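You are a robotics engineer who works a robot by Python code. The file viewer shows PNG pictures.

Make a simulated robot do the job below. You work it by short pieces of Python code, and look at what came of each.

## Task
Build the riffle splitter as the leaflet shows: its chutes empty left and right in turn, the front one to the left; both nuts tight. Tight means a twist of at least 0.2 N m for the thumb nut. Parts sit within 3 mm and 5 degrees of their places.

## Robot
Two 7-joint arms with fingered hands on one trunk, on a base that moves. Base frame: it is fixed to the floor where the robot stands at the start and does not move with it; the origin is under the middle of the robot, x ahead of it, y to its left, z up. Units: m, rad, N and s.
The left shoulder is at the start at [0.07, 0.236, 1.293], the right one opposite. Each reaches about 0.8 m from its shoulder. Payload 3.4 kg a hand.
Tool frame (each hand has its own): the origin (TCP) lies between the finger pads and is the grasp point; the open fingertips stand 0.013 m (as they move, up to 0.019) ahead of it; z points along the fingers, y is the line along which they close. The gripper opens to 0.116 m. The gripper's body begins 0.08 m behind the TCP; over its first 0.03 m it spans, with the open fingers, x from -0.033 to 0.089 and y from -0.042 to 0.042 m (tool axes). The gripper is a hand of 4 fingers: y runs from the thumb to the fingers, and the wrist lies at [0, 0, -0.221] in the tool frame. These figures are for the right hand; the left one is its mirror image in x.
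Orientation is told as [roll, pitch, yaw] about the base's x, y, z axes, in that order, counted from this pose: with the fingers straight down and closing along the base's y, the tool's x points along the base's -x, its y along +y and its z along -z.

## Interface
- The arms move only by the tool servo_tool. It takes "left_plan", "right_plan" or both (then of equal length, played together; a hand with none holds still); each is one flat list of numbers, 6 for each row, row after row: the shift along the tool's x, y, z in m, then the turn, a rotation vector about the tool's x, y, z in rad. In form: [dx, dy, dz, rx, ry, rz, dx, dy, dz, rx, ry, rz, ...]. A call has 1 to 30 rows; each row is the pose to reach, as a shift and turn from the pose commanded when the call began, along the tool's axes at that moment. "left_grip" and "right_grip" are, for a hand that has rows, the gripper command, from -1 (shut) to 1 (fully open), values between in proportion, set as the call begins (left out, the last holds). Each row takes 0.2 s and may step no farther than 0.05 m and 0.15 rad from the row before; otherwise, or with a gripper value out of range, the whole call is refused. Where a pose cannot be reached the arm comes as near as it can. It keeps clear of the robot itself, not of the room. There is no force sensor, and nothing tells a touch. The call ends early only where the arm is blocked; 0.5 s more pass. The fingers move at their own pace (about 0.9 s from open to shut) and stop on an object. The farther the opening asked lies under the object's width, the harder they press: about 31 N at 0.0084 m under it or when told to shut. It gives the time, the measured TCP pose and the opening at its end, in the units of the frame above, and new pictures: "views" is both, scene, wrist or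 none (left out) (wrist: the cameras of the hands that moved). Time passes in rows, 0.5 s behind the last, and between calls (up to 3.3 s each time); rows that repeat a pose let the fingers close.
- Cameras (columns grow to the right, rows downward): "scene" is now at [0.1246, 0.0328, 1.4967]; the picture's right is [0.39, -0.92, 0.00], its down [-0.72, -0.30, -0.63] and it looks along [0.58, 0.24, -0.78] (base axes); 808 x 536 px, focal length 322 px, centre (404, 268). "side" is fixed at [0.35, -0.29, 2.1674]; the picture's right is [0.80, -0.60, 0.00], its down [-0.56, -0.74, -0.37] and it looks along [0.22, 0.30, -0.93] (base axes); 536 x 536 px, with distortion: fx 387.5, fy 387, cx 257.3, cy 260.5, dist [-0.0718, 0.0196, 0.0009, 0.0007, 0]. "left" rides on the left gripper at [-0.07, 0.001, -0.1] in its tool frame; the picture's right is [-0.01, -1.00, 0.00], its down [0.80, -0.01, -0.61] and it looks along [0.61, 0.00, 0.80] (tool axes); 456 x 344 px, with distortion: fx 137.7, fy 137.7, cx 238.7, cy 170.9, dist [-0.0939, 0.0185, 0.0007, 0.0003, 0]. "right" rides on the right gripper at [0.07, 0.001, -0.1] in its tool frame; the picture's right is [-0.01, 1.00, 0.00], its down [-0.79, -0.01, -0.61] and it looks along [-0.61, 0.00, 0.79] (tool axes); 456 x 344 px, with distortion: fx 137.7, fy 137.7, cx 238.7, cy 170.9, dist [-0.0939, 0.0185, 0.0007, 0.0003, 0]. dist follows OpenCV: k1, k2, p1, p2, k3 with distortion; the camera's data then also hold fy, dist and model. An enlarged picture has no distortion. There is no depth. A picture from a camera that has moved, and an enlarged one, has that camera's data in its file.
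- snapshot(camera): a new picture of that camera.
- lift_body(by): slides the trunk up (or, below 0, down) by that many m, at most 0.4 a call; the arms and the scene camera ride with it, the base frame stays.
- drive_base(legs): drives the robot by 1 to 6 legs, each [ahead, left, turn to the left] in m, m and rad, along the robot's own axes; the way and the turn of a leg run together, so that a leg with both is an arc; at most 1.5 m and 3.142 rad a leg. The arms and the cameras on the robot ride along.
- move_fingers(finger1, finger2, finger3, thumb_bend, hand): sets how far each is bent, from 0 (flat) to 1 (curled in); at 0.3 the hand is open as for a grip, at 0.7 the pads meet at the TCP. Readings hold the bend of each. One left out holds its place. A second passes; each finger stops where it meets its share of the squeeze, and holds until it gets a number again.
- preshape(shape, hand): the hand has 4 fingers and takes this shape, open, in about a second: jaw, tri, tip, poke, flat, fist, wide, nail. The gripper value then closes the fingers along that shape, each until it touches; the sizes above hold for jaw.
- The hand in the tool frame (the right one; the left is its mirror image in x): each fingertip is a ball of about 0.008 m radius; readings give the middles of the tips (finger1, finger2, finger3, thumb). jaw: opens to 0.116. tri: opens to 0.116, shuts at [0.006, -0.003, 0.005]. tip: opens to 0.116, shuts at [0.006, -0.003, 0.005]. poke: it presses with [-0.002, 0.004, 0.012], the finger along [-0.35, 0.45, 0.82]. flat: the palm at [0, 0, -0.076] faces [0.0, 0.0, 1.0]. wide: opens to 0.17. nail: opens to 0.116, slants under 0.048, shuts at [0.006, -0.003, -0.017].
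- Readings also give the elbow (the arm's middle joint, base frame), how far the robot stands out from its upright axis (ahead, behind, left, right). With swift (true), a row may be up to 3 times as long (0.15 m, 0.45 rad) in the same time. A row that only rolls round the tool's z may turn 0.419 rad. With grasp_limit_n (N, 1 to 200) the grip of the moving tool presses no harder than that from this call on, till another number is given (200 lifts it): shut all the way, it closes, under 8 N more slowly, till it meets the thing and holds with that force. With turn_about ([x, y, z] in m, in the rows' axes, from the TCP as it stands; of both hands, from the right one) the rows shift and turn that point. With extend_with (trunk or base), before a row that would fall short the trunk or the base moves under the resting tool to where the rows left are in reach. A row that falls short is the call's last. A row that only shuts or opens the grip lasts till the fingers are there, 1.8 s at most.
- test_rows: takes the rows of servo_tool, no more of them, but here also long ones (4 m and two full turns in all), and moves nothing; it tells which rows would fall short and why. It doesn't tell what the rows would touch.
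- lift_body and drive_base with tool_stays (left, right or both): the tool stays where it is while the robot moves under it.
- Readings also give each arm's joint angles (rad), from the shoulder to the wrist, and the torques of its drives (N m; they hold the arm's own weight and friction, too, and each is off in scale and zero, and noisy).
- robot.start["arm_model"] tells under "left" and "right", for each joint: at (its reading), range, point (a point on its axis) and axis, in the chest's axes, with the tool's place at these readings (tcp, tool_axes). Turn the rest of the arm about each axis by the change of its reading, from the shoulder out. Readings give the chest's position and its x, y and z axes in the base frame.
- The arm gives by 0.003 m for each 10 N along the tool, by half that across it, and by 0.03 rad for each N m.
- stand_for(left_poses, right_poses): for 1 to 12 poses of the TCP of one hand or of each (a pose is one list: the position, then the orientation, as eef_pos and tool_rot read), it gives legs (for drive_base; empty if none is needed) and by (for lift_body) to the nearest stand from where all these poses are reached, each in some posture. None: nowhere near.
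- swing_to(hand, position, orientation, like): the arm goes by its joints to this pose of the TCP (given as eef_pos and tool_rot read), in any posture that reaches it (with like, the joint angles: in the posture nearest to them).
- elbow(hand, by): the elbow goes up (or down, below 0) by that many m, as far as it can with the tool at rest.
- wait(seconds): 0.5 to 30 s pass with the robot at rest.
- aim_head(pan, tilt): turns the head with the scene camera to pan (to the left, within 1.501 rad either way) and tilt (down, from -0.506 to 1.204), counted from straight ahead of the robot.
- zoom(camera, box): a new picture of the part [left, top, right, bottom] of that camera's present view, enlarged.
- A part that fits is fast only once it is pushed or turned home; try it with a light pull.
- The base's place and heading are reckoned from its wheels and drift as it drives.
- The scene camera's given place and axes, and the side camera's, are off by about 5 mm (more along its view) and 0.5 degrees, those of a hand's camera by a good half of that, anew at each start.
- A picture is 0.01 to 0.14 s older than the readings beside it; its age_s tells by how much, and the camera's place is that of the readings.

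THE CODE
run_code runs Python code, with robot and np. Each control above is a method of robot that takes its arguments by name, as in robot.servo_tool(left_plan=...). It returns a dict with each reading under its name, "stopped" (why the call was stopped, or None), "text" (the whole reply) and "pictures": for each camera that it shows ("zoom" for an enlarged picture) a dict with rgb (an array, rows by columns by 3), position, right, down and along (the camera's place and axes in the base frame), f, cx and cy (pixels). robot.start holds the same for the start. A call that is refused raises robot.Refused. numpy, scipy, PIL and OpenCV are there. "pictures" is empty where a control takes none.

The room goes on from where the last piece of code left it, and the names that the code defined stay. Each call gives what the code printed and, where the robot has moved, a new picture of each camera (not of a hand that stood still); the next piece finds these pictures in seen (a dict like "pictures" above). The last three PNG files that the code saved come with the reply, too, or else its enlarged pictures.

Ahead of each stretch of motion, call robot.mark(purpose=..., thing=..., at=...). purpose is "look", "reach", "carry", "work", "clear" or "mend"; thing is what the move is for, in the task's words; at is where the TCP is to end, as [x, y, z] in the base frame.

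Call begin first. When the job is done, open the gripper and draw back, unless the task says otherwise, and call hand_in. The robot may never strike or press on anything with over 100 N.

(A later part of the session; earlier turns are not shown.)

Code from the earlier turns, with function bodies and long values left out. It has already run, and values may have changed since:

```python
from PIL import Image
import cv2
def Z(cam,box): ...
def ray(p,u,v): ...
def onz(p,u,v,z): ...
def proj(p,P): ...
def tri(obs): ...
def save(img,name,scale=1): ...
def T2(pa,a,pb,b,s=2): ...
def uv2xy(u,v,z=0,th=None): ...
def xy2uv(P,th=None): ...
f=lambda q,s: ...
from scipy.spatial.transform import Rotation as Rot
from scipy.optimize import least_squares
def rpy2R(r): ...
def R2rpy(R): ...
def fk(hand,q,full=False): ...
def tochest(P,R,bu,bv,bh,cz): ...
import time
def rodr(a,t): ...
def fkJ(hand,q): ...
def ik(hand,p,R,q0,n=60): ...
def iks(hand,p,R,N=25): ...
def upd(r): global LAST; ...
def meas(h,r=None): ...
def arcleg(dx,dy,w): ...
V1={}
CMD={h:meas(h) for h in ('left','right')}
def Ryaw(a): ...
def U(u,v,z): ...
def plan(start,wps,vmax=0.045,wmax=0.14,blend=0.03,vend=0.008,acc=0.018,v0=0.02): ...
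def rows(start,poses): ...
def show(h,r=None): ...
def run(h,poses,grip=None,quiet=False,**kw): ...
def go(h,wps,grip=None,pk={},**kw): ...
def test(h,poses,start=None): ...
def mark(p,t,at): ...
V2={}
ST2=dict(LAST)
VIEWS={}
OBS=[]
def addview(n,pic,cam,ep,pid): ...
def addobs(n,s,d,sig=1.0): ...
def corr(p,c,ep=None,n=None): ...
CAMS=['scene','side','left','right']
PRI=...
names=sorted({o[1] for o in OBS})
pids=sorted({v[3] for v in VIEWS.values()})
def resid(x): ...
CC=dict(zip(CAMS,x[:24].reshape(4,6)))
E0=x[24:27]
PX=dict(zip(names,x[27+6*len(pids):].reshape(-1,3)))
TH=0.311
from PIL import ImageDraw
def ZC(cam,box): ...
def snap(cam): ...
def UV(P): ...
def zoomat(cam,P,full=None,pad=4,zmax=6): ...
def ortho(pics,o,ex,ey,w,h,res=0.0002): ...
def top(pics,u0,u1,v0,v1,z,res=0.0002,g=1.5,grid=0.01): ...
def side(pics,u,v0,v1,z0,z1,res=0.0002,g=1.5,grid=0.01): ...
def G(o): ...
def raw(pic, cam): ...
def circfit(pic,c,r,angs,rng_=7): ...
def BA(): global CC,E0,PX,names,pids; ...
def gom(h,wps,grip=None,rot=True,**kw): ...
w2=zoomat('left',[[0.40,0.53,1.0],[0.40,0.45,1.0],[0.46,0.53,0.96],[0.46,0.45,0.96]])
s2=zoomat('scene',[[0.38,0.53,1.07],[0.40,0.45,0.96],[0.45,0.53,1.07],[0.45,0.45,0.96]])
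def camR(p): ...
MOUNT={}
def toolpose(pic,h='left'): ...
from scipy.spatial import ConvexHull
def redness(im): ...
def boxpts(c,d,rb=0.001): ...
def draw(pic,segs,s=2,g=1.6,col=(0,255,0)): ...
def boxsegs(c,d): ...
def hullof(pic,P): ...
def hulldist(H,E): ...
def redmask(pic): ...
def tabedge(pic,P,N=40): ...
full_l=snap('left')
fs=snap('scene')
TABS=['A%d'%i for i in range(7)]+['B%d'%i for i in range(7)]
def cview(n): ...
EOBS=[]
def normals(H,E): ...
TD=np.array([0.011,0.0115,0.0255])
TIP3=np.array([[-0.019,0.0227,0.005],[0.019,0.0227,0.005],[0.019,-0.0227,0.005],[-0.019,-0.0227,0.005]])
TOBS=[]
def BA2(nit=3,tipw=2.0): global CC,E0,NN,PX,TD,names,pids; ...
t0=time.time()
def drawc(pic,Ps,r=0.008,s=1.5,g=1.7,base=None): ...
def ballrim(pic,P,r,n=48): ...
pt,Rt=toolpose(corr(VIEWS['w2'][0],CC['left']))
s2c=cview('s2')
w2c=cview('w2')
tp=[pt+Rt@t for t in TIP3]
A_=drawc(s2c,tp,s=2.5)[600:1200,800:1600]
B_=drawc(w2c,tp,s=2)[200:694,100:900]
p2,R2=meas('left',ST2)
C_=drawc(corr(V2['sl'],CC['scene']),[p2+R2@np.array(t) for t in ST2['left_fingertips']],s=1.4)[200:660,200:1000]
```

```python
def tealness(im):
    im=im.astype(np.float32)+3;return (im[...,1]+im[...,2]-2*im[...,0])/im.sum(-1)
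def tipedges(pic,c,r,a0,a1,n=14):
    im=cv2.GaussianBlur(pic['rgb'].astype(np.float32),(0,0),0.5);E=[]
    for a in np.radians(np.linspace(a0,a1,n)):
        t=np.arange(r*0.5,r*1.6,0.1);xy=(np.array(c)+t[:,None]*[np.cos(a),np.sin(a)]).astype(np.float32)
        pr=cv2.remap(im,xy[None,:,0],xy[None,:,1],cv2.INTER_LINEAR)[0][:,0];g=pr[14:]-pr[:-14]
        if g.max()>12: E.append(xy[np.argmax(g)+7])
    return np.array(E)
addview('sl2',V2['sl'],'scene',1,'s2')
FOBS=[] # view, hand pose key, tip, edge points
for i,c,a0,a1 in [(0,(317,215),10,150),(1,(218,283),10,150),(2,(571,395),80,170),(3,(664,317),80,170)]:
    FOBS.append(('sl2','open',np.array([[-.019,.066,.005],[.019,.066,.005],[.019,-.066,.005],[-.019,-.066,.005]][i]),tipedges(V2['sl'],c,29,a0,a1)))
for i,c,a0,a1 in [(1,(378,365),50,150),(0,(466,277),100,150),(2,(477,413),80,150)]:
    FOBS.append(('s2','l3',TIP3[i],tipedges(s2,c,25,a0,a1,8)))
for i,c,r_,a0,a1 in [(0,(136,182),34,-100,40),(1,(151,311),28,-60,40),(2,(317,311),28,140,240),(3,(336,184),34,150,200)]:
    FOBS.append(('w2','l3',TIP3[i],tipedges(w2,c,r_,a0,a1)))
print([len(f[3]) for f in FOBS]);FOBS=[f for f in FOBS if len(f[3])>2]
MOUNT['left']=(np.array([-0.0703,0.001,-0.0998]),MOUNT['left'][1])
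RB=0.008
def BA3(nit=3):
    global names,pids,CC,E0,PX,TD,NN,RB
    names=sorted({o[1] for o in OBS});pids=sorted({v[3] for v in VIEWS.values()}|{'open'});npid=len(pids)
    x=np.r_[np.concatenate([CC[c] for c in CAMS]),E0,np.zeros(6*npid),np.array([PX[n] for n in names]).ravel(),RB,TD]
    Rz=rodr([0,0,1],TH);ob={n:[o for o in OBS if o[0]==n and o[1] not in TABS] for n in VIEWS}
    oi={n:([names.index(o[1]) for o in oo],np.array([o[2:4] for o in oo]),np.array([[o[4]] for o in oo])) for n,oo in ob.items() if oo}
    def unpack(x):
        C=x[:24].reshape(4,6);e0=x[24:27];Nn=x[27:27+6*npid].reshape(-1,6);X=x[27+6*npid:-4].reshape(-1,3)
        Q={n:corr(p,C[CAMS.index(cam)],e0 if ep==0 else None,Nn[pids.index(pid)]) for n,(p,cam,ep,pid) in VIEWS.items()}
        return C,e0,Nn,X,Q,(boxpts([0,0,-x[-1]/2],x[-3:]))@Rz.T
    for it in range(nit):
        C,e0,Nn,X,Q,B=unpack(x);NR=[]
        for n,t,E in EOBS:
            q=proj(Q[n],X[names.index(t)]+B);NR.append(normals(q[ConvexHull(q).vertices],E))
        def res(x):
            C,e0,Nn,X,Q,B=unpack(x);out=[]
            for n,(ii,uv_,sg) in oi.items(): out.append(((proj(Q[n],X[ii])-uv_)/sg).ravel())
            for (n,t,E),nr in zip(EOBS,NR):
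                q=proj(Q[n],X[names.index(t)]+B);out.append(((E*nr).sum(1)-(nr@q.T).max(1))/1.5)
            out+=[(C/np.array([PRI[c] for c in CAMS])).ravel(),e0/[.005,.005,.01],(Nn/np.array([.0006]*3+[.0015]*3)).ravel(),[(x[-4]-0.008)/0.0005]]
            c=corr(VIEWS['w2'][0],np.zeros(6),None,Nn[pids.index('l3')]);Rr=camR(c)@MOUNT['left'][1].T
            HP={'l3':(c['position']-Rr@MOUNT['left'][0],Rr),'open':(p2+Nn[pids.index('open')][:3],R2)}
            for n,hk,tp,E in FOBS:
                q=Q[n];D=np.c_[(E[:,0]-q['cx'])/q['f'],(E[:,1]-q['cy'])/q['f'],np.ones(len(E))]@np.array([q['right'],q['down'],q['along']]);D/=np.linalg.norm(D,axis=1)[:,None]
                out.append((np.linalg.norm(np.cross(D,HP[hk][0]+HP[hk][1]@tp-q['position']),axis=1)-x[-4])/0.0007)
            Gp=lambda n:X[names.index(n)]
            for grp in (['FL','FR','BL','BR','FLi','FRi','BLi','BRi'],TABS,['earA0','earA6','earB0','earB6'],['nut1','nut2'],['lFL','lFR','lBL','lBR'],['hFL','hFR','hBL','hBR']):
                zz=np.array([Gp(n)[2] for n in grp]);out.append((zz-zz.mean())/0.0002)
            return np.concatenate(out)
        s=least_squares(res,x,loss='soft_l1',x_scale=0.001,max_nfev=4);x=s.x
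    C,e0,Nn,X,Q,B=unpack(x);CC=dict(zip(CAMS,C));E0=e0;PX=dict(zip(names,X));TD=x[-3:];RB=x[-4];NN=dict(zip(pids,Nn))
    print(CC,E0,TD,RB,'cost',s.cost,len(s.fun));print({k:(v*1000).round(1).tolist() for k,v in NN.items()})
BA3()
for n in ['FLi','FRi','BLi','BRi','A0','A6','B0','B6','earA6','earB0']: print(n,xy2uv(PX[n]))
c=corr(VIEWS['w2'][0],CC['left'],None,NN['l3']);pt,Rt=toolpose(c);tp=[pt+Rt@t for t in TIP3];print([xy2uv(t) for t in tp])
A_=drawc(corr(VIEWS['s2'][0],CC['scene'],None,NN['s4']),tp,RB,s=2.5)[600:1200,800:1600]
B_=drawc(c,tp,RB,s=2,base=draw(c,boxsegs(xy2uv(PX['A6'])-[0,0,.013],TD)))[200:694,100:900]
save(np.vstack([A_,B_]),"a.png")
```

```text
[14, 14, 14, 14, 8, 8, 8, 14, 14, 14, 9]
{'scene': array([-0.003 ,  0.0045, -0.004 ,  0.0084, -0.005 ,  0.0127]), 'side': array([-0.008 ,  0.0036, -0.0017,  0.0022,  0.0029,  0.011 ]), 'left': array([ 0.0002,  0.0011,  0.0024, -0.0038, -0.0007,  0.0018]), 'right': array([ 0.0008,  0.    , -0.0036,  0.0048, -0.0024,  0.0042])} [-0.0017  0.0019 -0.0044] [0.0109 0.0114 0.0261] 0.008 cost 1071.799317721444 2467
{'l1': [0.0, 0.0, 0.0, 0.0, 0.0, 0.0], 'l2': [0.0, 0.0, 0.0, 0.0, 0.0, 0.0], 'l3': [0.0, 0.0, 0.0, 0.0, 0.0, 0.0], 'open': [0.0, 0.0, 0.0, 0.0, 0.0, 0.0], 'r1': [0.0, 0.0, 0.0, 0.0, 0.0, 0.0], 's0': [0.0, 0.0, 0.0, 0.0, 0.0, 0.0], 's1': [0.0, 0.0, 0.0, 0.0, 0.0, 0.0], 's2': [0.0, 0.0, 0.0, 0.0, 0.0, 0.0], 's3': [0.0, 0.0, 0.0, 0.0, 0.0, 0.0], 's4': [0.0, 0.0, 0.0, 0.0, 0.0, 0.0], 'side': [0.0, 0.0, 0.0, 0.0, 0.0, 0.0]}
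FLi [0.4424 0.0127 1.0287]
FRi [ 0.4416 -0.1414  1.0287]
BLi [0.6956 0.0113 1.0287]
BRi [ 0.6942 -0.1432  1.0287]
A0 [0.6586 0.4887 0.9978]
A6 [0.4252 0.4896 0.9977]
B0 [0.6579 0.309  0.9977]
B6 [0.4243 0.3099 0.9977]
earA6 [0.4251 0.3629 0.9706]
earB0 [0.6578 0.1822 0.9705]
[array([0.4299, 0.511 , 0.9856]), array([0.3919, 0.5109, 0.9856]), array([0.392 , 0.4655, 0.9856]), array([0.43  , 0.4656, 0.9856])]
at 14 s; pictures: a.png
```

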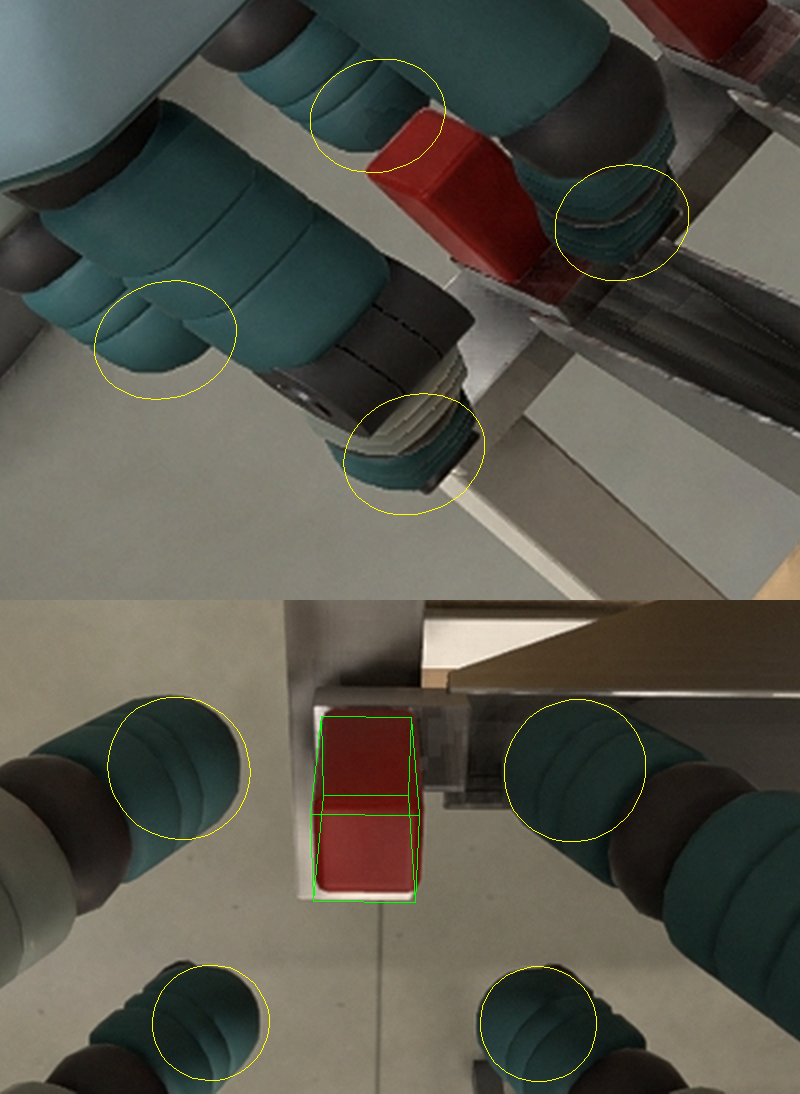

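```python
import scipy.optimize, types
def GN(res,x,nit=3,eps=1e-6,**kw):
    x=np.array(x,float)
    for it in range(nit):
        r=res(x);J=np.stack([(res(x+eps*np.eye(len(x))[i])-r)/eps for i in range(len(x))],1);dx=np.zeros(len(x))
        for k in range(8):
            w=1/np.sqrt(1+(r+J@dx)**2);Hs=J.T@(J*w[:,None]);dx=-np.linalg.solve(Hs+1e-3*np.eye(len(x)),J.T@(w*r))
        x=x+dx
    r=res(x);return types.SimpleNamespace(x=x,fun=r,cost=float((np.sqrt(1+r**2)-1).sum()),H=Hs)
_ls=least_squares
least_squares=lambda res,x,**kw: GN(res,x,nit=1)
BA3(4)
least_squares=_ls
for n in ['FLi','FRi','BLi','BRi','A0','A6','B0','B6','earA6','earB0']: print(n,xy2uv(PX[n]))
c=corr(VIEWS['w2'][0],CC['left'],None,NN['l3']);pt,Rt=toolpose(c);tp=[pt+Rt@t for t in TIP3];print([xy2uv(t) for t in tp])
A_=drawc(corr(VIEWS['s2'][0],CC['scene'],None,NN['s4']),tp,RB,s=2.5)[600:1200,800:1600]
B_=drawc(c,tp,RB,s=2,base=draw(c,boxsegs(xy2uv(PX['A6'])-[0,0,.013],TD)))[200:694,100:900]
save(np.vstack([A_,B_]),"a.png")
```

```text
{'scene': array([ 0.0031,  0.0064, -0.0031,  0.008 , -0.009 ,  0.0094]), 'side': array([-0.0037,  0.0051, -0.0048,  0.0025,  0.0028,  0.0046]), 'left': array([ 0.0013,  0.001 ,  0.0049, -0.0014,  0.0014, -0.0026]), 'right': array([-0.0028, -0.0003, -0.0006,  0.0039, -0.0009, -0.    ])} [-0.0005  0.0014 -0.0018] [0.0109 0.0115 0.0261] 0.008279627268018955 cost 452.2185680033161 2467
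{'l1': [-0.0, -1.3, -0.3, -1.0, -1.0, 0.5], 'l2': [-0.5, -0.2, 0.0, -0.0, 0.6, -0.3], 'l3': [0.2, -0.3, -0.4, -0.0, -0.5, -0.2], 'open': [0.0, 0.3, 0.9, 0.0, 0.0, 0.0], 'r1': [0.0, -0.2, -0.0, -0.2, 0.4, -0.1], 's0': [-0.0, 0.0, -0.2, 0.2, 1.2, -0.1], 's1': [-0.1, 0.1, -0.1, 0.1, -0.3, 0.7], 's2': [-0.1, 0.6, -0.1, -0.4, -0.4, 0.5], 's3': [-0.2, -0.0, 0.1, 0.3, 0.1, 0.2], 's4': [0.7, -0.1, 0.5, 0.0, 0.3, 1.5], 'side': [-0.1, -0.1, -0.0, 0.1, -0.2, -1.2]}
FLi [0.4441 0.0087 1.0244]
FRi [ 0.4441 -0.1461  1.0244]
BLi [0.6985 0.0086 1.0243]
BRi [ 0.6979 -0.1466  1.0243]
A0 [0.6587 0.488  0.9935]
A6 [0.4243 0.4878 0.9935]
B0 [0.6589 0.3073 0.9935]
B6 [0.4242 0.3069 0.9935]
earA6 [0.4248 0.3601 0.9664]
earB0 [0.6594 0.1799 0.9663]
[array([0.43  , 0.5107, 0.9852]), array([0.392 , 0.5106, 0.9851]), array([0.3921, 0.4652, 0.9851]), array([0.4301, 0.4653, 0.9852])]
at 14 s; pictures: a.png
```

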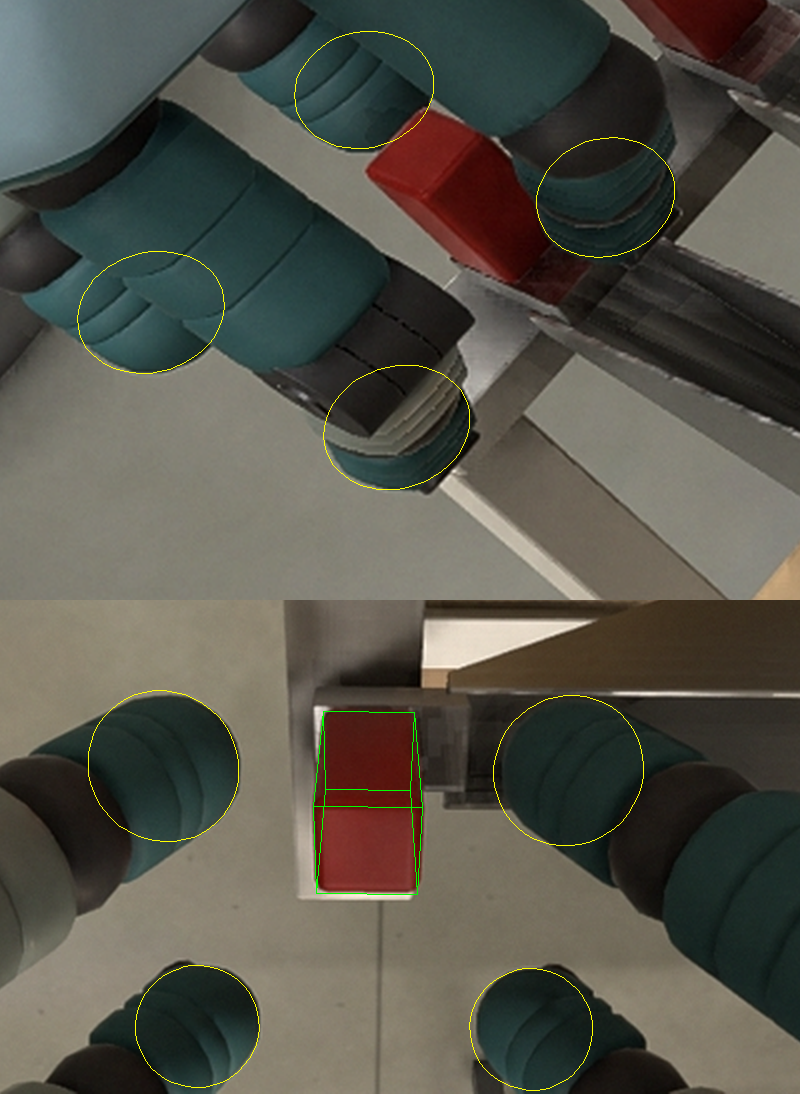

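```python
TABUV={t:xy2uv(PX[t]) for t in TABS}
print({k:v.round(4).tolist() for k,v in TABUV.items()})
PK=U(0.4053,0.4880,0.9848)
mark("reach","first chute",PK)
go('left',[(PK,Ryaw(0),0.005)],pk=dict(v0=0.004,vend=0.003))
r=run('left',[CMD['left']],grip=-1)
print(r['left_fingertips'],r['left_bend'])
CB=[195,95,395,246]
g0=ZC('left',CB)
mark("carry","first chute",U(0.67,-0.004,1.04))
r=go('left',[(PK+[0,0,0.02],Ryaw(0),0.008)],pk=dict(v0=0.004,vend=0.005))
print(r['left_fingertips'],r['left_bend'])
g1=ZC('left',CB)
save(np.clip(np.hstack([g0['rgb'],g1['rgb']])*1.6,0,255),"a.png",1.6)
s3=zoomat('scene',[[0.40,0.51,1.03],[0.40,0.35,0.87],[0.45,0.51,1.03],[0.45,0.35,1.0]]);save(np.clip(s3['rgb']*1.6,0,255),"b.png",1.2)
```

```text
{'A0': [0.6587, 0.488, 0.9935], 'A1': [0.6195, 0.488, 0.9935], 'A2': [0.5804, 0.488, 0.9936], 'A3': [0.5413, 0.4879, 0.9936], 'A4': [0.5024, 0.4879, 0.9935], 'A5': [0.4634, 0.4878, 0.9935], 'A6': [0.4243, 0.4878, 0.9935], 'B0': [0.6589, 0.3073, 0.9935], 'B1': [0.6197, 0.3074, 0.9934], 'B2': [0.5803, 0.307, 0.9936], 'B3': [0.5413, 0.3071, 0.9936], 'B4': [0.5024, 0.3071, 0.9935], 'B5': [0.4633, 0.307, 0.9935], 'B6': [0.4242, 0.3069, 0.9935]}
left t 15.0 uvz [0.4052 0.4883 0.9862] rot [-0.001  0.    -0.001] err mm [-0.1  0.3  1.4] rerr [-0.001 -0.    -0.001] open 0.0292 q [ 0.52  1.89 -1.41  1.75 -1.35  0.69 -1.78] chestz 1.3829
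left t 16.7 uvz [0.405  0.4885 0.9858] rot [ 0.001  0.002 -0.001] err mm [-0.3  0.5  1. ] rerr [ 0.     0.002 -0.001] open 0.0049 q [ 0.52  1.89 -1.41  1.75 -1.35  0.69 -1.78] chestz 1.3829
[[-0.0183, 0.0116, 0.0036], [0.019, 0.0049, 0.0034], [0.0194, -0.005, 0.0033], [-0.019, -0.0089, 0.0037]] [0.67, 0.72, 0.72, 0.68]
left t 17.8 uvz [0.4038 0.4874 1.007 ] rot [0.003 0.002 0.   ] err mm [-1.5 -0.6  2.2] rerr [ 0.002  0.003 -0.   ] open 0.0051 q [ 0.53  1.95 -1.38  1.8  -1.34  0.72 -1.79] chestz 1.3829
[[-0.0183, 0.0116, 0.0036], [0.0194, 0.0046, 0.0022], [0.0194, -0.005, 0.0033], [-0.019, -0.0089, 0.0037]] [0.67, 0.72, 0.72, 0.68]
at 18 s; pictures: scene, left, side, a.png, b.png
```

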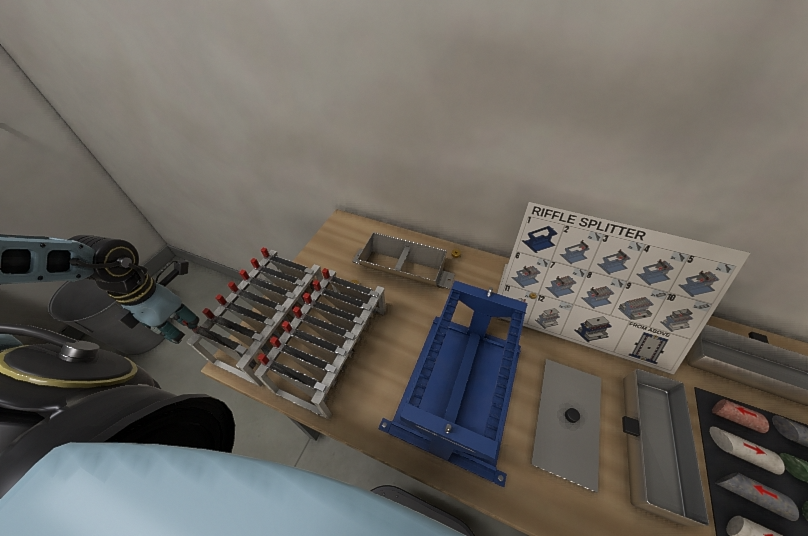

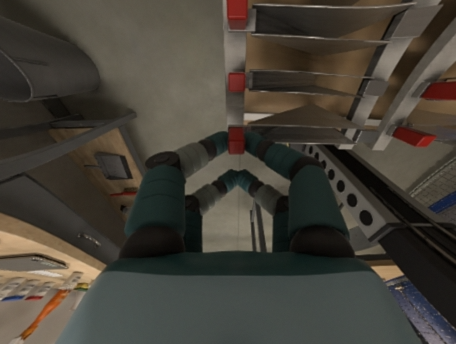

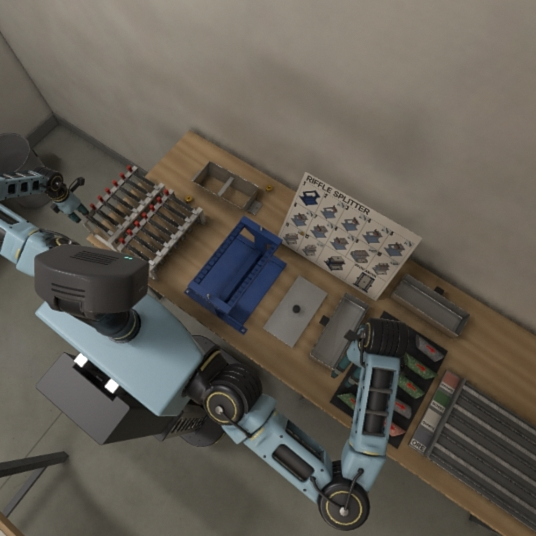

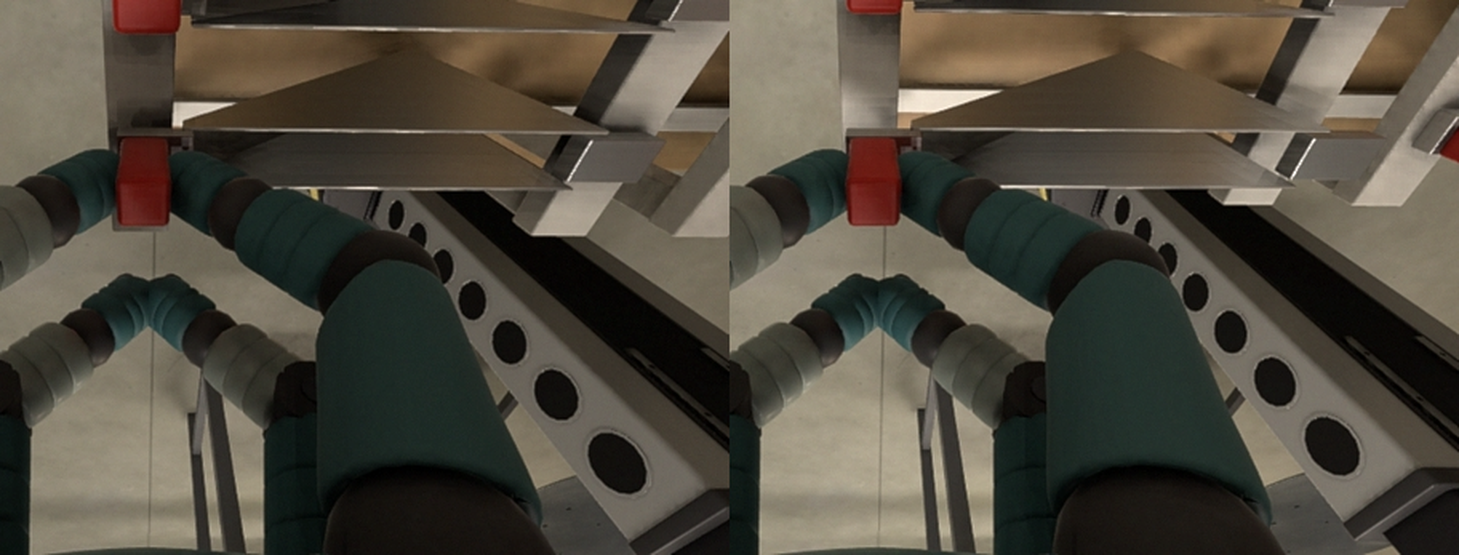

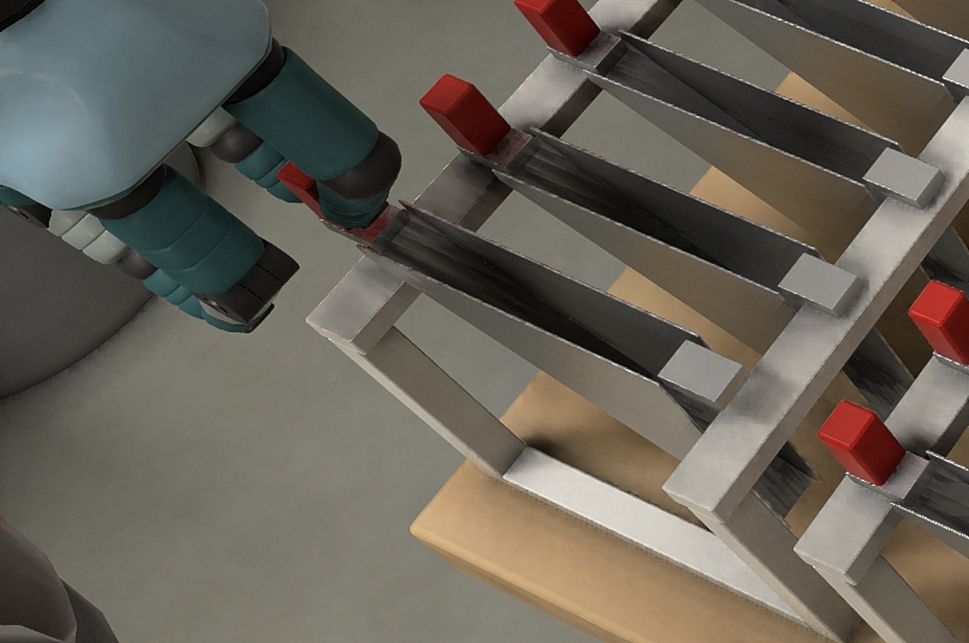

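```python
# chute frame: origin mid top, +y to the tab, z up.  pose = (centre uvz, R in table axes)
HW=0.0085;CL=0.055;CD=0.110;TY=0.0655
def chute_segs(side):
    s=side   # +1: the wall that faces the camera is at +x
    return [((s*0.008,0.040,0),(s*0.008,-0.053,0),'ridge'),((-s*0.008,0.020,0),(-s*0.008,-0.053,0),'ridge'),
            ((s*HW,0.045,-0.0155),(s*HW,-0.050,-0.1053),'edge'),((s*HW,-CL,-0.012),(s*HW,-CL,-0.10),'edge'),
            ((0.005,-0.072,0),(-0.005,-0.072,0),'edge'),((0.005,-0.052,0),(-0.005,-0.052,0),'edge'),
            ((0.006,-0.057,0),(0.006,-0.071,0),'edge'),((-0.006,-0.057,0),(-0.006,-0.071,0),'edge')]
def xf(pose,P): return np.atleast_2d(P)@pose[1].T+pose[0]
def search(pic,a,b,kind,rng_,n):
    """edge points along the projected segment a-b (table coords)"""
    q=proj(pic,UV([a,b]));d=q[1]-q[0];L=np.linalg.norm(d)
    if L<4: return None
    d/=L;nn=np.array([-d[1],d[0]]);im=pic.setdefault('_f',pic['rgb'].astype(np.float32));Hh,Ww=im.shape[:2]
    s=np.arange(-rng_-3,rng_+3.01,0.25);out=[];half=max(1.0,min(L/n/2,8))
    for t in (np.arange(n)+.5)/n:
        c=q[0]+t*L*d;al=np.linspace(-half,half,9)
        xy=(c+s[None,:,None]*nn+al[:,None,None]*d).astype(np.float32)
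        if xy.min()<0 or xy[...,0].max()>Ww-1 or xy[...,1].max()>Hh-1: continue
        pr=cv2.remap(im,xy[...,0],xy[...,1],cv2.INTER_LINEAR).mean(0)
        if (tealness(pr[12:-12])>0.25).mean()>0.3 and kind!='blue' and (pr[12:-12,1]>pr[12:-12,2]*0.85).mean()>0.5: continue
        g=np.zeros(len(s))
        if kind=='ridge':
            y=pr.mean(1);g[10:-10]=y[10:-10]-np.maximum(y[:-20],y[20:])*0.5-0.25*(y[:-20]+y[20:])
        else: g[4:-4]=np.linalg.norm(pr[8:]-pr[:-8],axis=1)
        g[:12]=0;g[-12:]=0;gw=g*np.exp(-0.5*(s/(rng_*1.0))**2);k=np.argmax(gw)
        while 12<k<len(s)-13 and max(g[k-1],g[k+1])>g[k]: k+=1 if g[k+1]>g[k-1] else -1
        if g[k]>(3 if kind!='blue' else 2.5) and 12<k<len(s)-13: out.append(c+s[k]*nn)
    return np.array(out) if out else None
def linedist(pic,a,b,E):
    q=proj(pic,UV([a,b]));d=q[1]-q[0];d/=np.linalg.norm(d);return (E-q[0])@np.array([-d[1],d[0]])
TABP=boxpts([0,TY,TD[2]/2],TD)
def track(pics,pose0,prior=(.003,.003,.003,.04,.04,.04),ranges=(9,5,3,2),usetab=True):
    piv=np.array([0,TY,0.012]);x=np.zeros(6)
    def P(x):
        R=Rot.from_rotvec(x[3:]).as_matrix()@pose0[1];return (pose0[0]+pose0[1]@piv+x[:3]-R@piv,R)
    for rg in ranges:
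        po=P(x);M=[];TB=[]
        for pic in pics:
            side=1 if (po[1].T@(xy2uv(pic['position'])-po[0]))[0]>0 else -1
            for a,b,kind in chute_segs(side):
                A,B=xf(po,[a,b]);E=search(pic,A,B,kind,rg,12 if np.linalg.norm(A-B)>0.03 else 3)
                if E is not None: M.append((pic,a,b,E))
            E=tabedge(pic,xf(po,TABP),40) if usetab else None
            if E is not None: TB.append((pic,E,normals(hullof(pic,xf(po,TABP)),E)))
        def res(x):
            po=P(x);out=[linedist(pic,*xf(po,[a,b]),E)/0.6 for pic,a,b,E in M]
            out+=[((E*nr).sum(1)-(nr@proj(pic,UV(xf(po,TABP))).T).max(1))/0.6 for pic,E,nr in TB]
            return np.concatenate(out+[x/np.array(prior)])
        s=GN(res,x,2);x=s.x
    return P(x),dict(n=len(s.fun)-6,med=float(np.median(np.abs(s.fun[:-6]))*0.6),inl=float((np.abs(s.fun[:-6])<2).mean()))
def chute_draw(pic,po,s=2):
    side=1 if (po[1].T@(xy2uv(pic['position'])-po[0]))[0]>0 else -1
    return draw(pic,[tuple(xf(po,[a,b])) for a,b,k in chute_segs(side)]+[tuple(xf(po,[a,b])) for a,b in boxsegs([0,TY,TD[2]/2],TD)],s)
def pp(po,name=''):
    rv=Rot.from_matrix(po[1]).as_euler('xyz');rv[2]=(rv[2]+np.pi/2)%np.pi-np.pi/2
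    print(name,'tab ear',xf(po,[0,TY,0])[0],'far ear',xf(po,[0,-TY,0])[0],'tip',xf(po,[0,-CL,-CD])[0],'deg',np.degrees(rv).round(2))
ZE=0.9674
po0=(np.array([0.4243,0.4878-TY,ZE]),np.eye(3))
pa,ia=track([g0],po0);pp(pa,'g0');print(ia)
po1=(po0[0]+[0,0,0.02],np.eye(3))
pb,ib=track([g1],po1);pp(pb,'g1');print(ib)
pc,ic=track([s3],po1);pp(pc,'s3');print(ic)
pd_,id_=track([g1,s3],po1);pp(pd_,'both');print(id_)
save(np.vstack([chute_draw(g0,pa,2.4)[:400],chute_draw(g1,pb,2.4)[:400]]),"a.png");save(chute_draw(s3,pc,1.4),"b.png")
```

```text
g0 tab ear [0.4241 0.4882 0.968 ] far ear [0.4242 0.3572 0.9671] tip [0.4242 0.3685 0.8572] deg [ 0.39 -0.02  0.02]
{'n': 78, 'med': 0.22893875914469564, 'inl': 0.9102564102564102}
g1 tab ear [0.4248 0.4876 0.988 ] far ear [0.4247 0.3567 0.9853] tip [0.4244 0.3695 0.8755] deg [ 1.2   0.16 -0.04]
{'n': 74, 'med': 0.37034629477401626, 'inl': 0.9054054054054054}
s3 tab ear [0.4235 0.4874 0.9873] far ear [0.423  0.3565 0.985 ] tip [0.4227 0.3689 0.8752] deg [ 1.03  0.18 -0.19]
{'n': 50, 'med': 0.2188047106244622, 'inl': 1.0}
both tab ear [0.4238 0.4879 0.9858] far ear [0.4236 0.357  0.9826] tip [0.4232 0.3702 0.8728] deg [ 1.41  0.22 -0.07]
{'n': 112, 'med': 0.30591351418358553, 'inl': 0.8660714285714286}
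at 18 s; pictures: a.png, b.png
```

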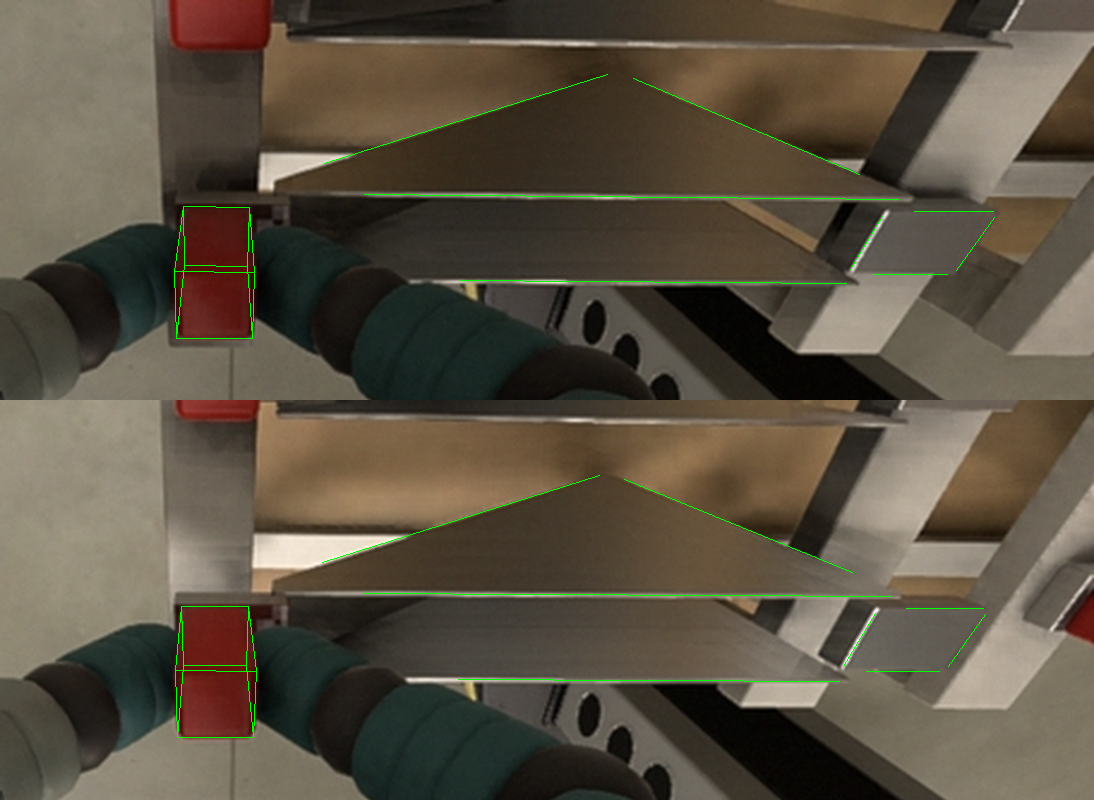

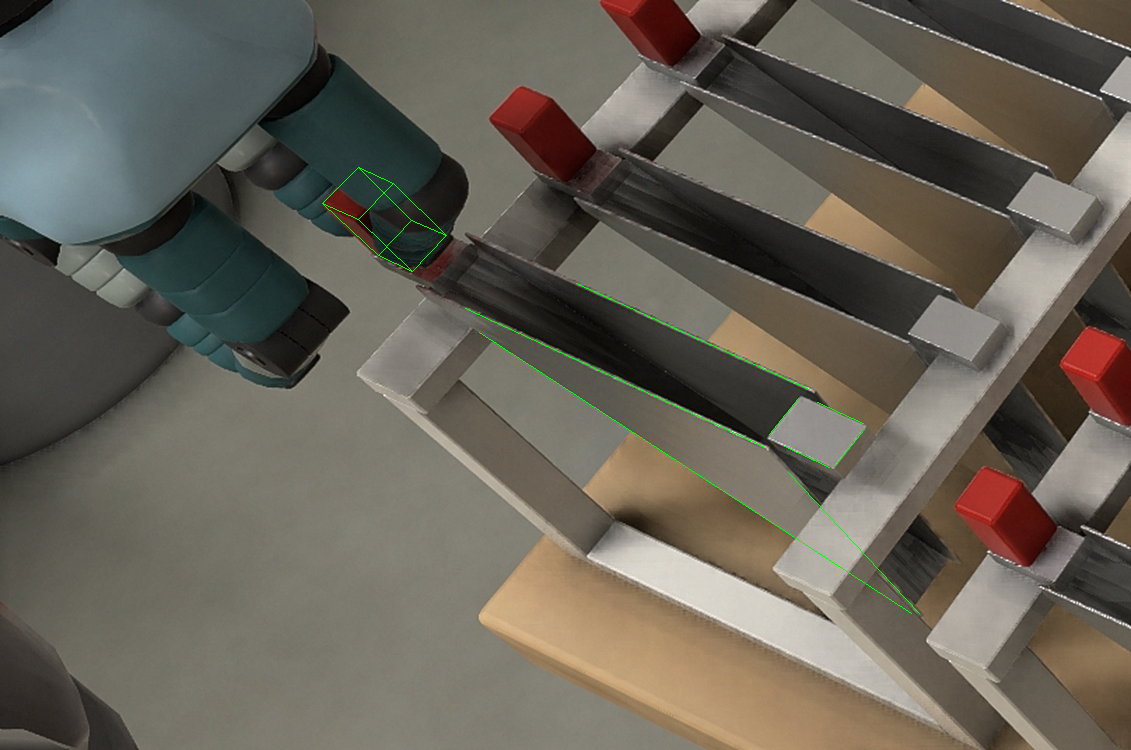

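```python
RZ=rodr([0,0,1],TH)
def Rh(yaw=0,ru=0,rv=0): return RZ@Rot.from_rotvec([ru,rv,0]).as_matrix()@RZ.T@Ryaw(yaw)
FC=np.array([0.5712,-0.0688,1.0243])
def slot(k): return FC[0]+(6.5-k)*0.018
def inhand(po,pic):
    p,R=toolpose(pic);return (R.T@(RZ@po[0]-p),R.T@RZ@po[1])
def fromhand(ih,p,R): return (RZ.T@(p+R@ih[0]),RZ.T@R@ih[1])
IH=inhand(pb,g1)
Rl=Rh(0,-0.018)
mark("carry","first chute",U(slot(0)-0.019,-0.0033,1.042))
r=go('left',[(PK+[0,0,0.175],Ryaw(0),0.03),(U(0.60,0.14,1.19),Rl),(U(slot(0)-0.025,0.002,1.19),Rl),(U(slot(0)-0.025,0.002,1.14),Rl,0.02)],pk=dict(blend=0.04,v0=0.01))
g2=ZC('left',CB);p,R=toolpose(g2);po,inf=track([g2],fromhand(IH,p,R));pp(po);print(inf)
fl=snap('left')
f2=zoomat('left',[[0.73,0.02,1.024],[0.73,-0.15,1.024],[0.62,0.02,1.024],[0.62,-0.15,1.024]],fl)
save(chute_draw(f2,po,3),"a.png")
s4=zoomat('scene',[[0.73,0.02,1.14],[0.73,-0.15,1.14],[0.63,0.02,1.0],[0.63,-0.15,1.0]]);save(chute_draw(s4,po,1.4),"b.png")
```

```text
left t 24.6 uvz [0.6604 0.0005 1.142 ] rot [-0.014  0.     0.002] err mm [-2.8 -1.5  2. ] rerr [0.004 0.001 0.002] open 0.0053 q [ 1.44  0.52 -1.46  1.61 -1.68  1.61 -0.49] chestz 1.3829
 tab ear [0.6819 0.0036 1.1244] far ear [ 0.6829 -0.1272  1.1174] tip [ 0.6819 -0.1108  1.0081] deg [3.07 0.48 0.48]
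{'n': 57, 'med': 0.19316979192598613, 'inl': 0.9649122807017544}
at 25 s; pictures: scene, left, side, a.png, b.png
```

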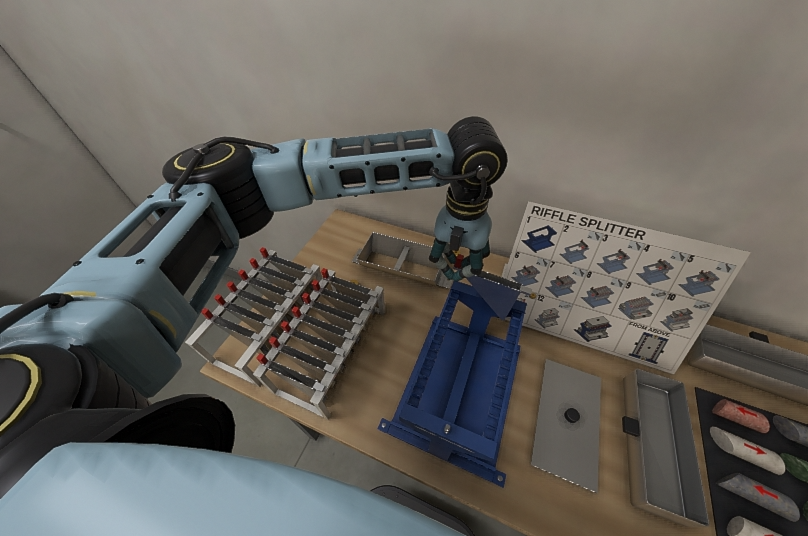

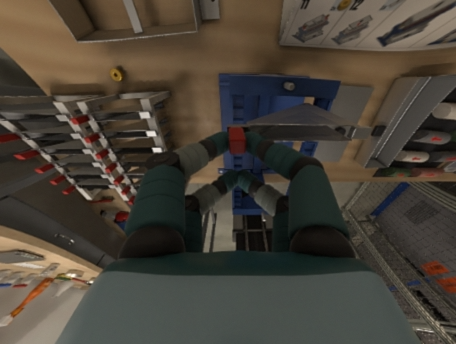

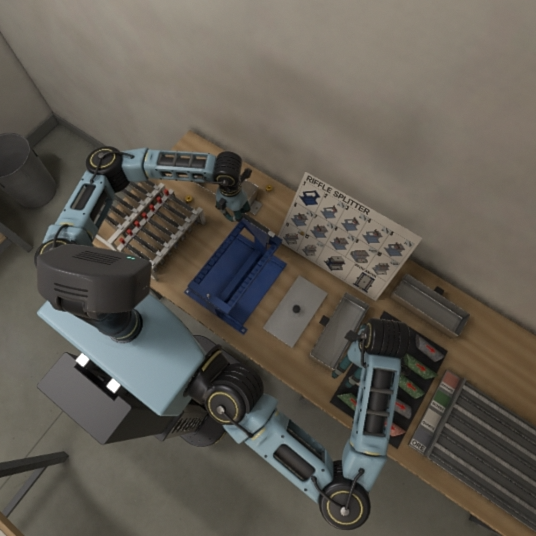

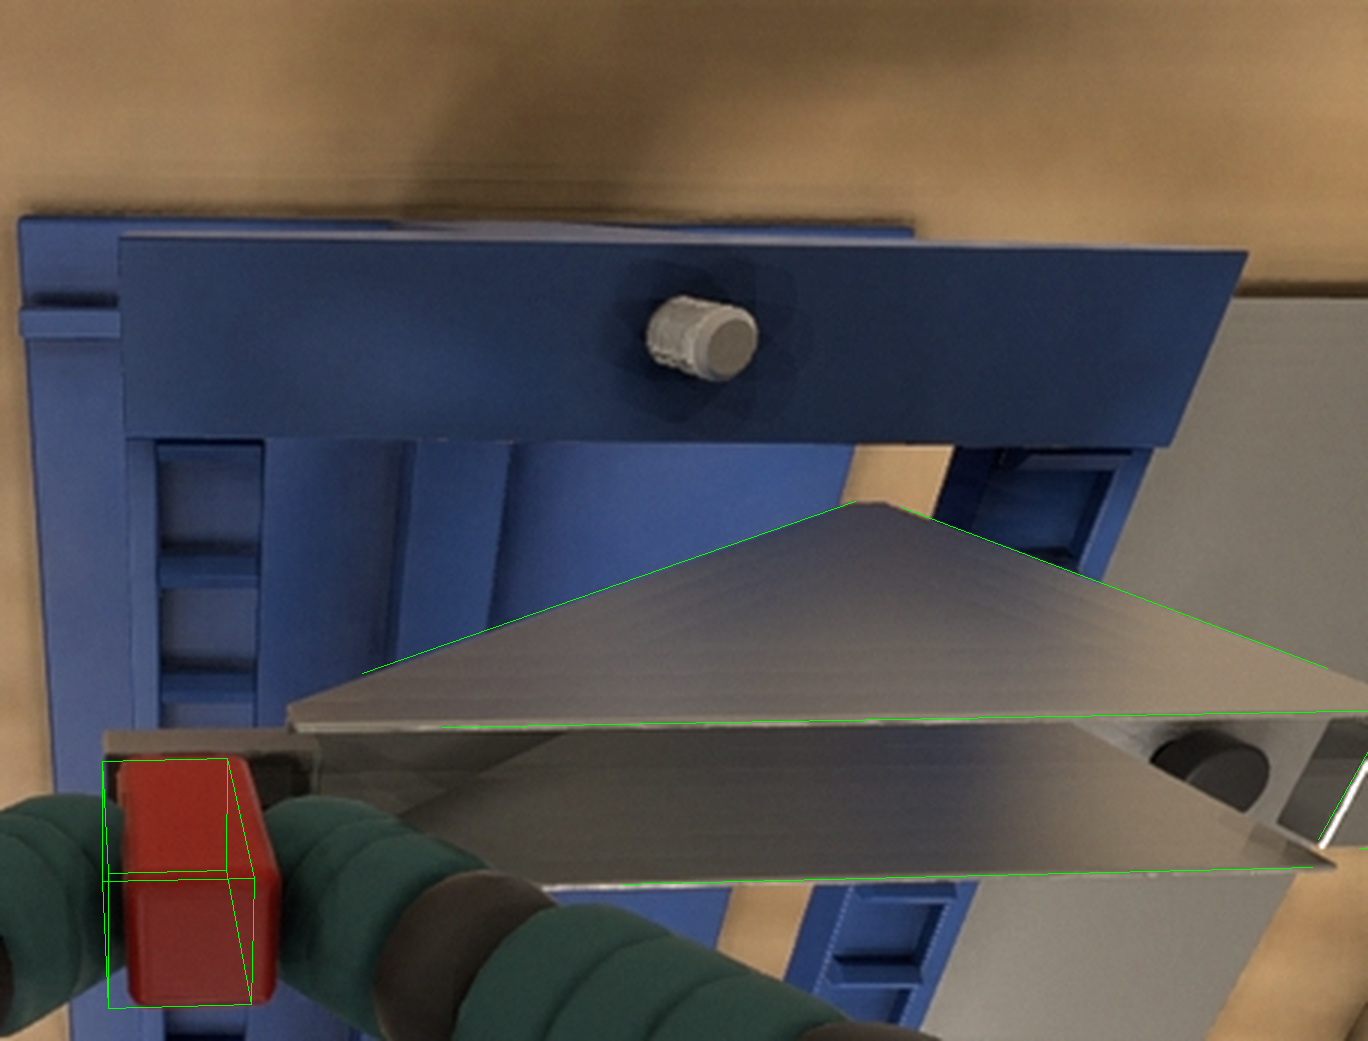

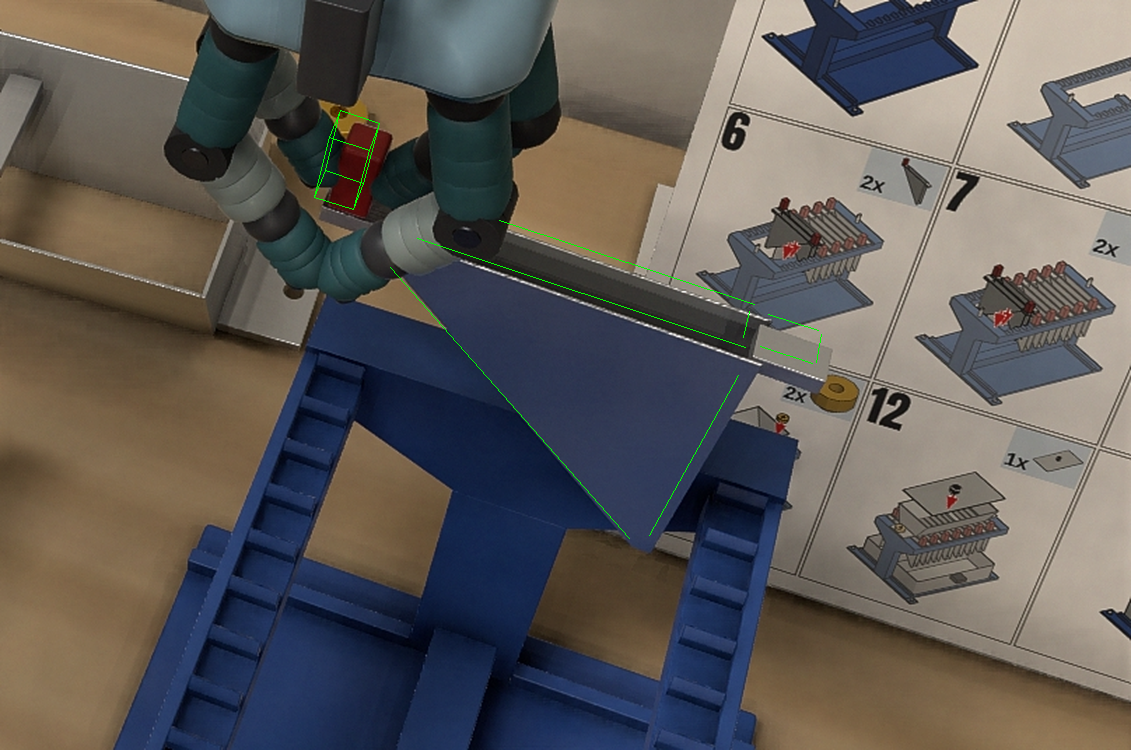

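```python
import inspect
def tabedge(pic,P,N=40):
    H=hullof(pic,P);c=H.mean(0);Hh,Ww=pic['rgb'].shape[:2]
    if not(3<c[0]<Ww-3 and 3<c[1]<Hh-3): return None
    im=pic['rgb'].astype(np.float32);rd=redmask(pic);m=((rd>8)&(redness(pic['rgb'])>0.36)).astype(np.uint8)
    n,lab,st,cen=cv2.connectedComponentsWithStats(m);size=np.sqrt(cv2.contourArea(H.astype(np.float32)))
    cand=[i for i in range(1,n) if st[i,4]>0.35*size**2]
    if not cand: return None
    i=min(cand,key=lambda i:np.linalg.norm(cen[i]-c))
    if np.linalg.norm(cen[i]-c)>0.7*size: return None
    cs=cv2.findContours((lab==i).astype(np.uint8),cv2.RETR_EXTERNAL,cv2.CHAIN_APPROX_NONE)[0];C=max(cs,key=len)[:,0].astype(float);E=[]
    Cs=sum(np.roll(C,k,0) for k in range(-2,3))/5
    for j in np.linspace(0,len(C),N,endpoint=False).astype(int):
        t=Cs[(j+2)%len(C)]-Cs[j-2];nn=np.array([t[1],-t[0]])/(np.linalg.norm(t)+1e-9)
        if nn@(Cs[j]-cen[i])<0: nn=-nn
        s=np.arange(-3,4.01,0.1);xy=(Cs[j]+s[:,None]*nn).astype(np.float32)
        if xy.min()<1 or xy[:,0].max()>Ww-2 or xy[:,1].max()>Hh-2: continue
        pr=cv2.remap(im,xy[None,:,0],xy[None,:,1],cv2.INTER_LINEAR)[0];o=pr[-1]
        if (o[1]>o[0]*1.08 and o[1]>0.85*o[2] and pic['f']>700 and np.linalg.norm(pic['position']-UV(P[0])[0])>0.3) or redness(o)>0.3: continue
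        v=pr[:,0]-pr[:,1]*o[0]/max(o[1],1);k=np.where(v<0.5*v[:8].mean())[0]
        if len(k): E.append(xy[k[0]])
    return np.array(E) if len(E)>10 else None
po,inf=track([g2],fromhand(IH,p,R),prior=(.003,.003,.003,.08,.04,.04),ranges=(14,9,5,3,2));pp(po,'wrist');print(inf)
pq,inf=track([s4],po,ranges=(14,9,5,3,2));pp(pq,'scene');print(inf)
g3=ZC('left',CB);po3,inf=track([g3],po);pp(po3,'wrist now');print(inf,xy2uv(toolpose(g3)[0]),xy2uv(CMD['left'][0]))
for n,q in dict(BL=(120,238),BR=(1248,252),BLi=(125,437),BRi=(1169,446)).items(): print(n,xy2uv(onz(f2,(q[0]+.5)/3-.5,(q[1]+.5)/3-.5,1.0243)),xy2uv(PX[n]))
for n,q in dict(BL=(328,295),BR=(798,440),BLi=(306,346),BRi=(785,499)).items(): print(n,xy2uv(onz(s4,(q[0]+.5)/1.4-.5,(q[1]+.5)/1.4-.5,1.0243)))
save(chute_draw(g3,po3,2.4)[:450],"a.png");save(chute_draw(s4,pq,1.2),"b.png")
```

```text
wrist tab ear [0.6823 0.0021 1.1246] far ear [ 0.6823 -0.1286  1.116 ] tip [ 0.6819 -0.1109  1.0069] deg [3.77 0.24 0.02]
{'n': 83, 'med': 0.19770581182423222, 'inl': 0.9879518072289156}
scene tab ear [ 0.6813 -0.0002  1.1229] far ear [ 0.6811 -0.1309  1.114 ] tip [ 0.6808 -0.113   1.005 ] deg [ 3.89  0.2  -0.08]
{'n': 83, 'med': 0.2340608786852609, 'inl': 0.9759036144578314}
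wrist now tab ear [0.6823 0.0021 1.1246] far ear [ 0.6824 -0.1286  1.116 ] tip [ 0.6818 -0.1109  1.0069] deg [3.77 0.29 0.04]
{'n': 84, 'med': 0.21468533283719876, 'inl': 0.9523809523809523} [0.6624 0.0004 1.1433] [0.6632 0.002  1.14  ]
BL [0.7236 0.011  1.0243] [0.7221 0.009  1.0243]
BR [ 0.724  -0.1455  1.0243] [ 0.7211 -0.1464  1.0243]
BLi [0.6997 0.011  1.0243] [0.6985 0.0086 1.0243]
BRi [ 0.7003 -0.1457  1.0243] [ 0.6979 -0.1466  1.0243]
BL [0.7211 0.0082 1.0243]
BR [ 0.7218 -0.1471  1.0243]
BLi [0.6981 0.0086 1.0243]
BRi [ 0.6982 -0.147   1.0243]
at 25 s; pictures: a.png, b.png
```

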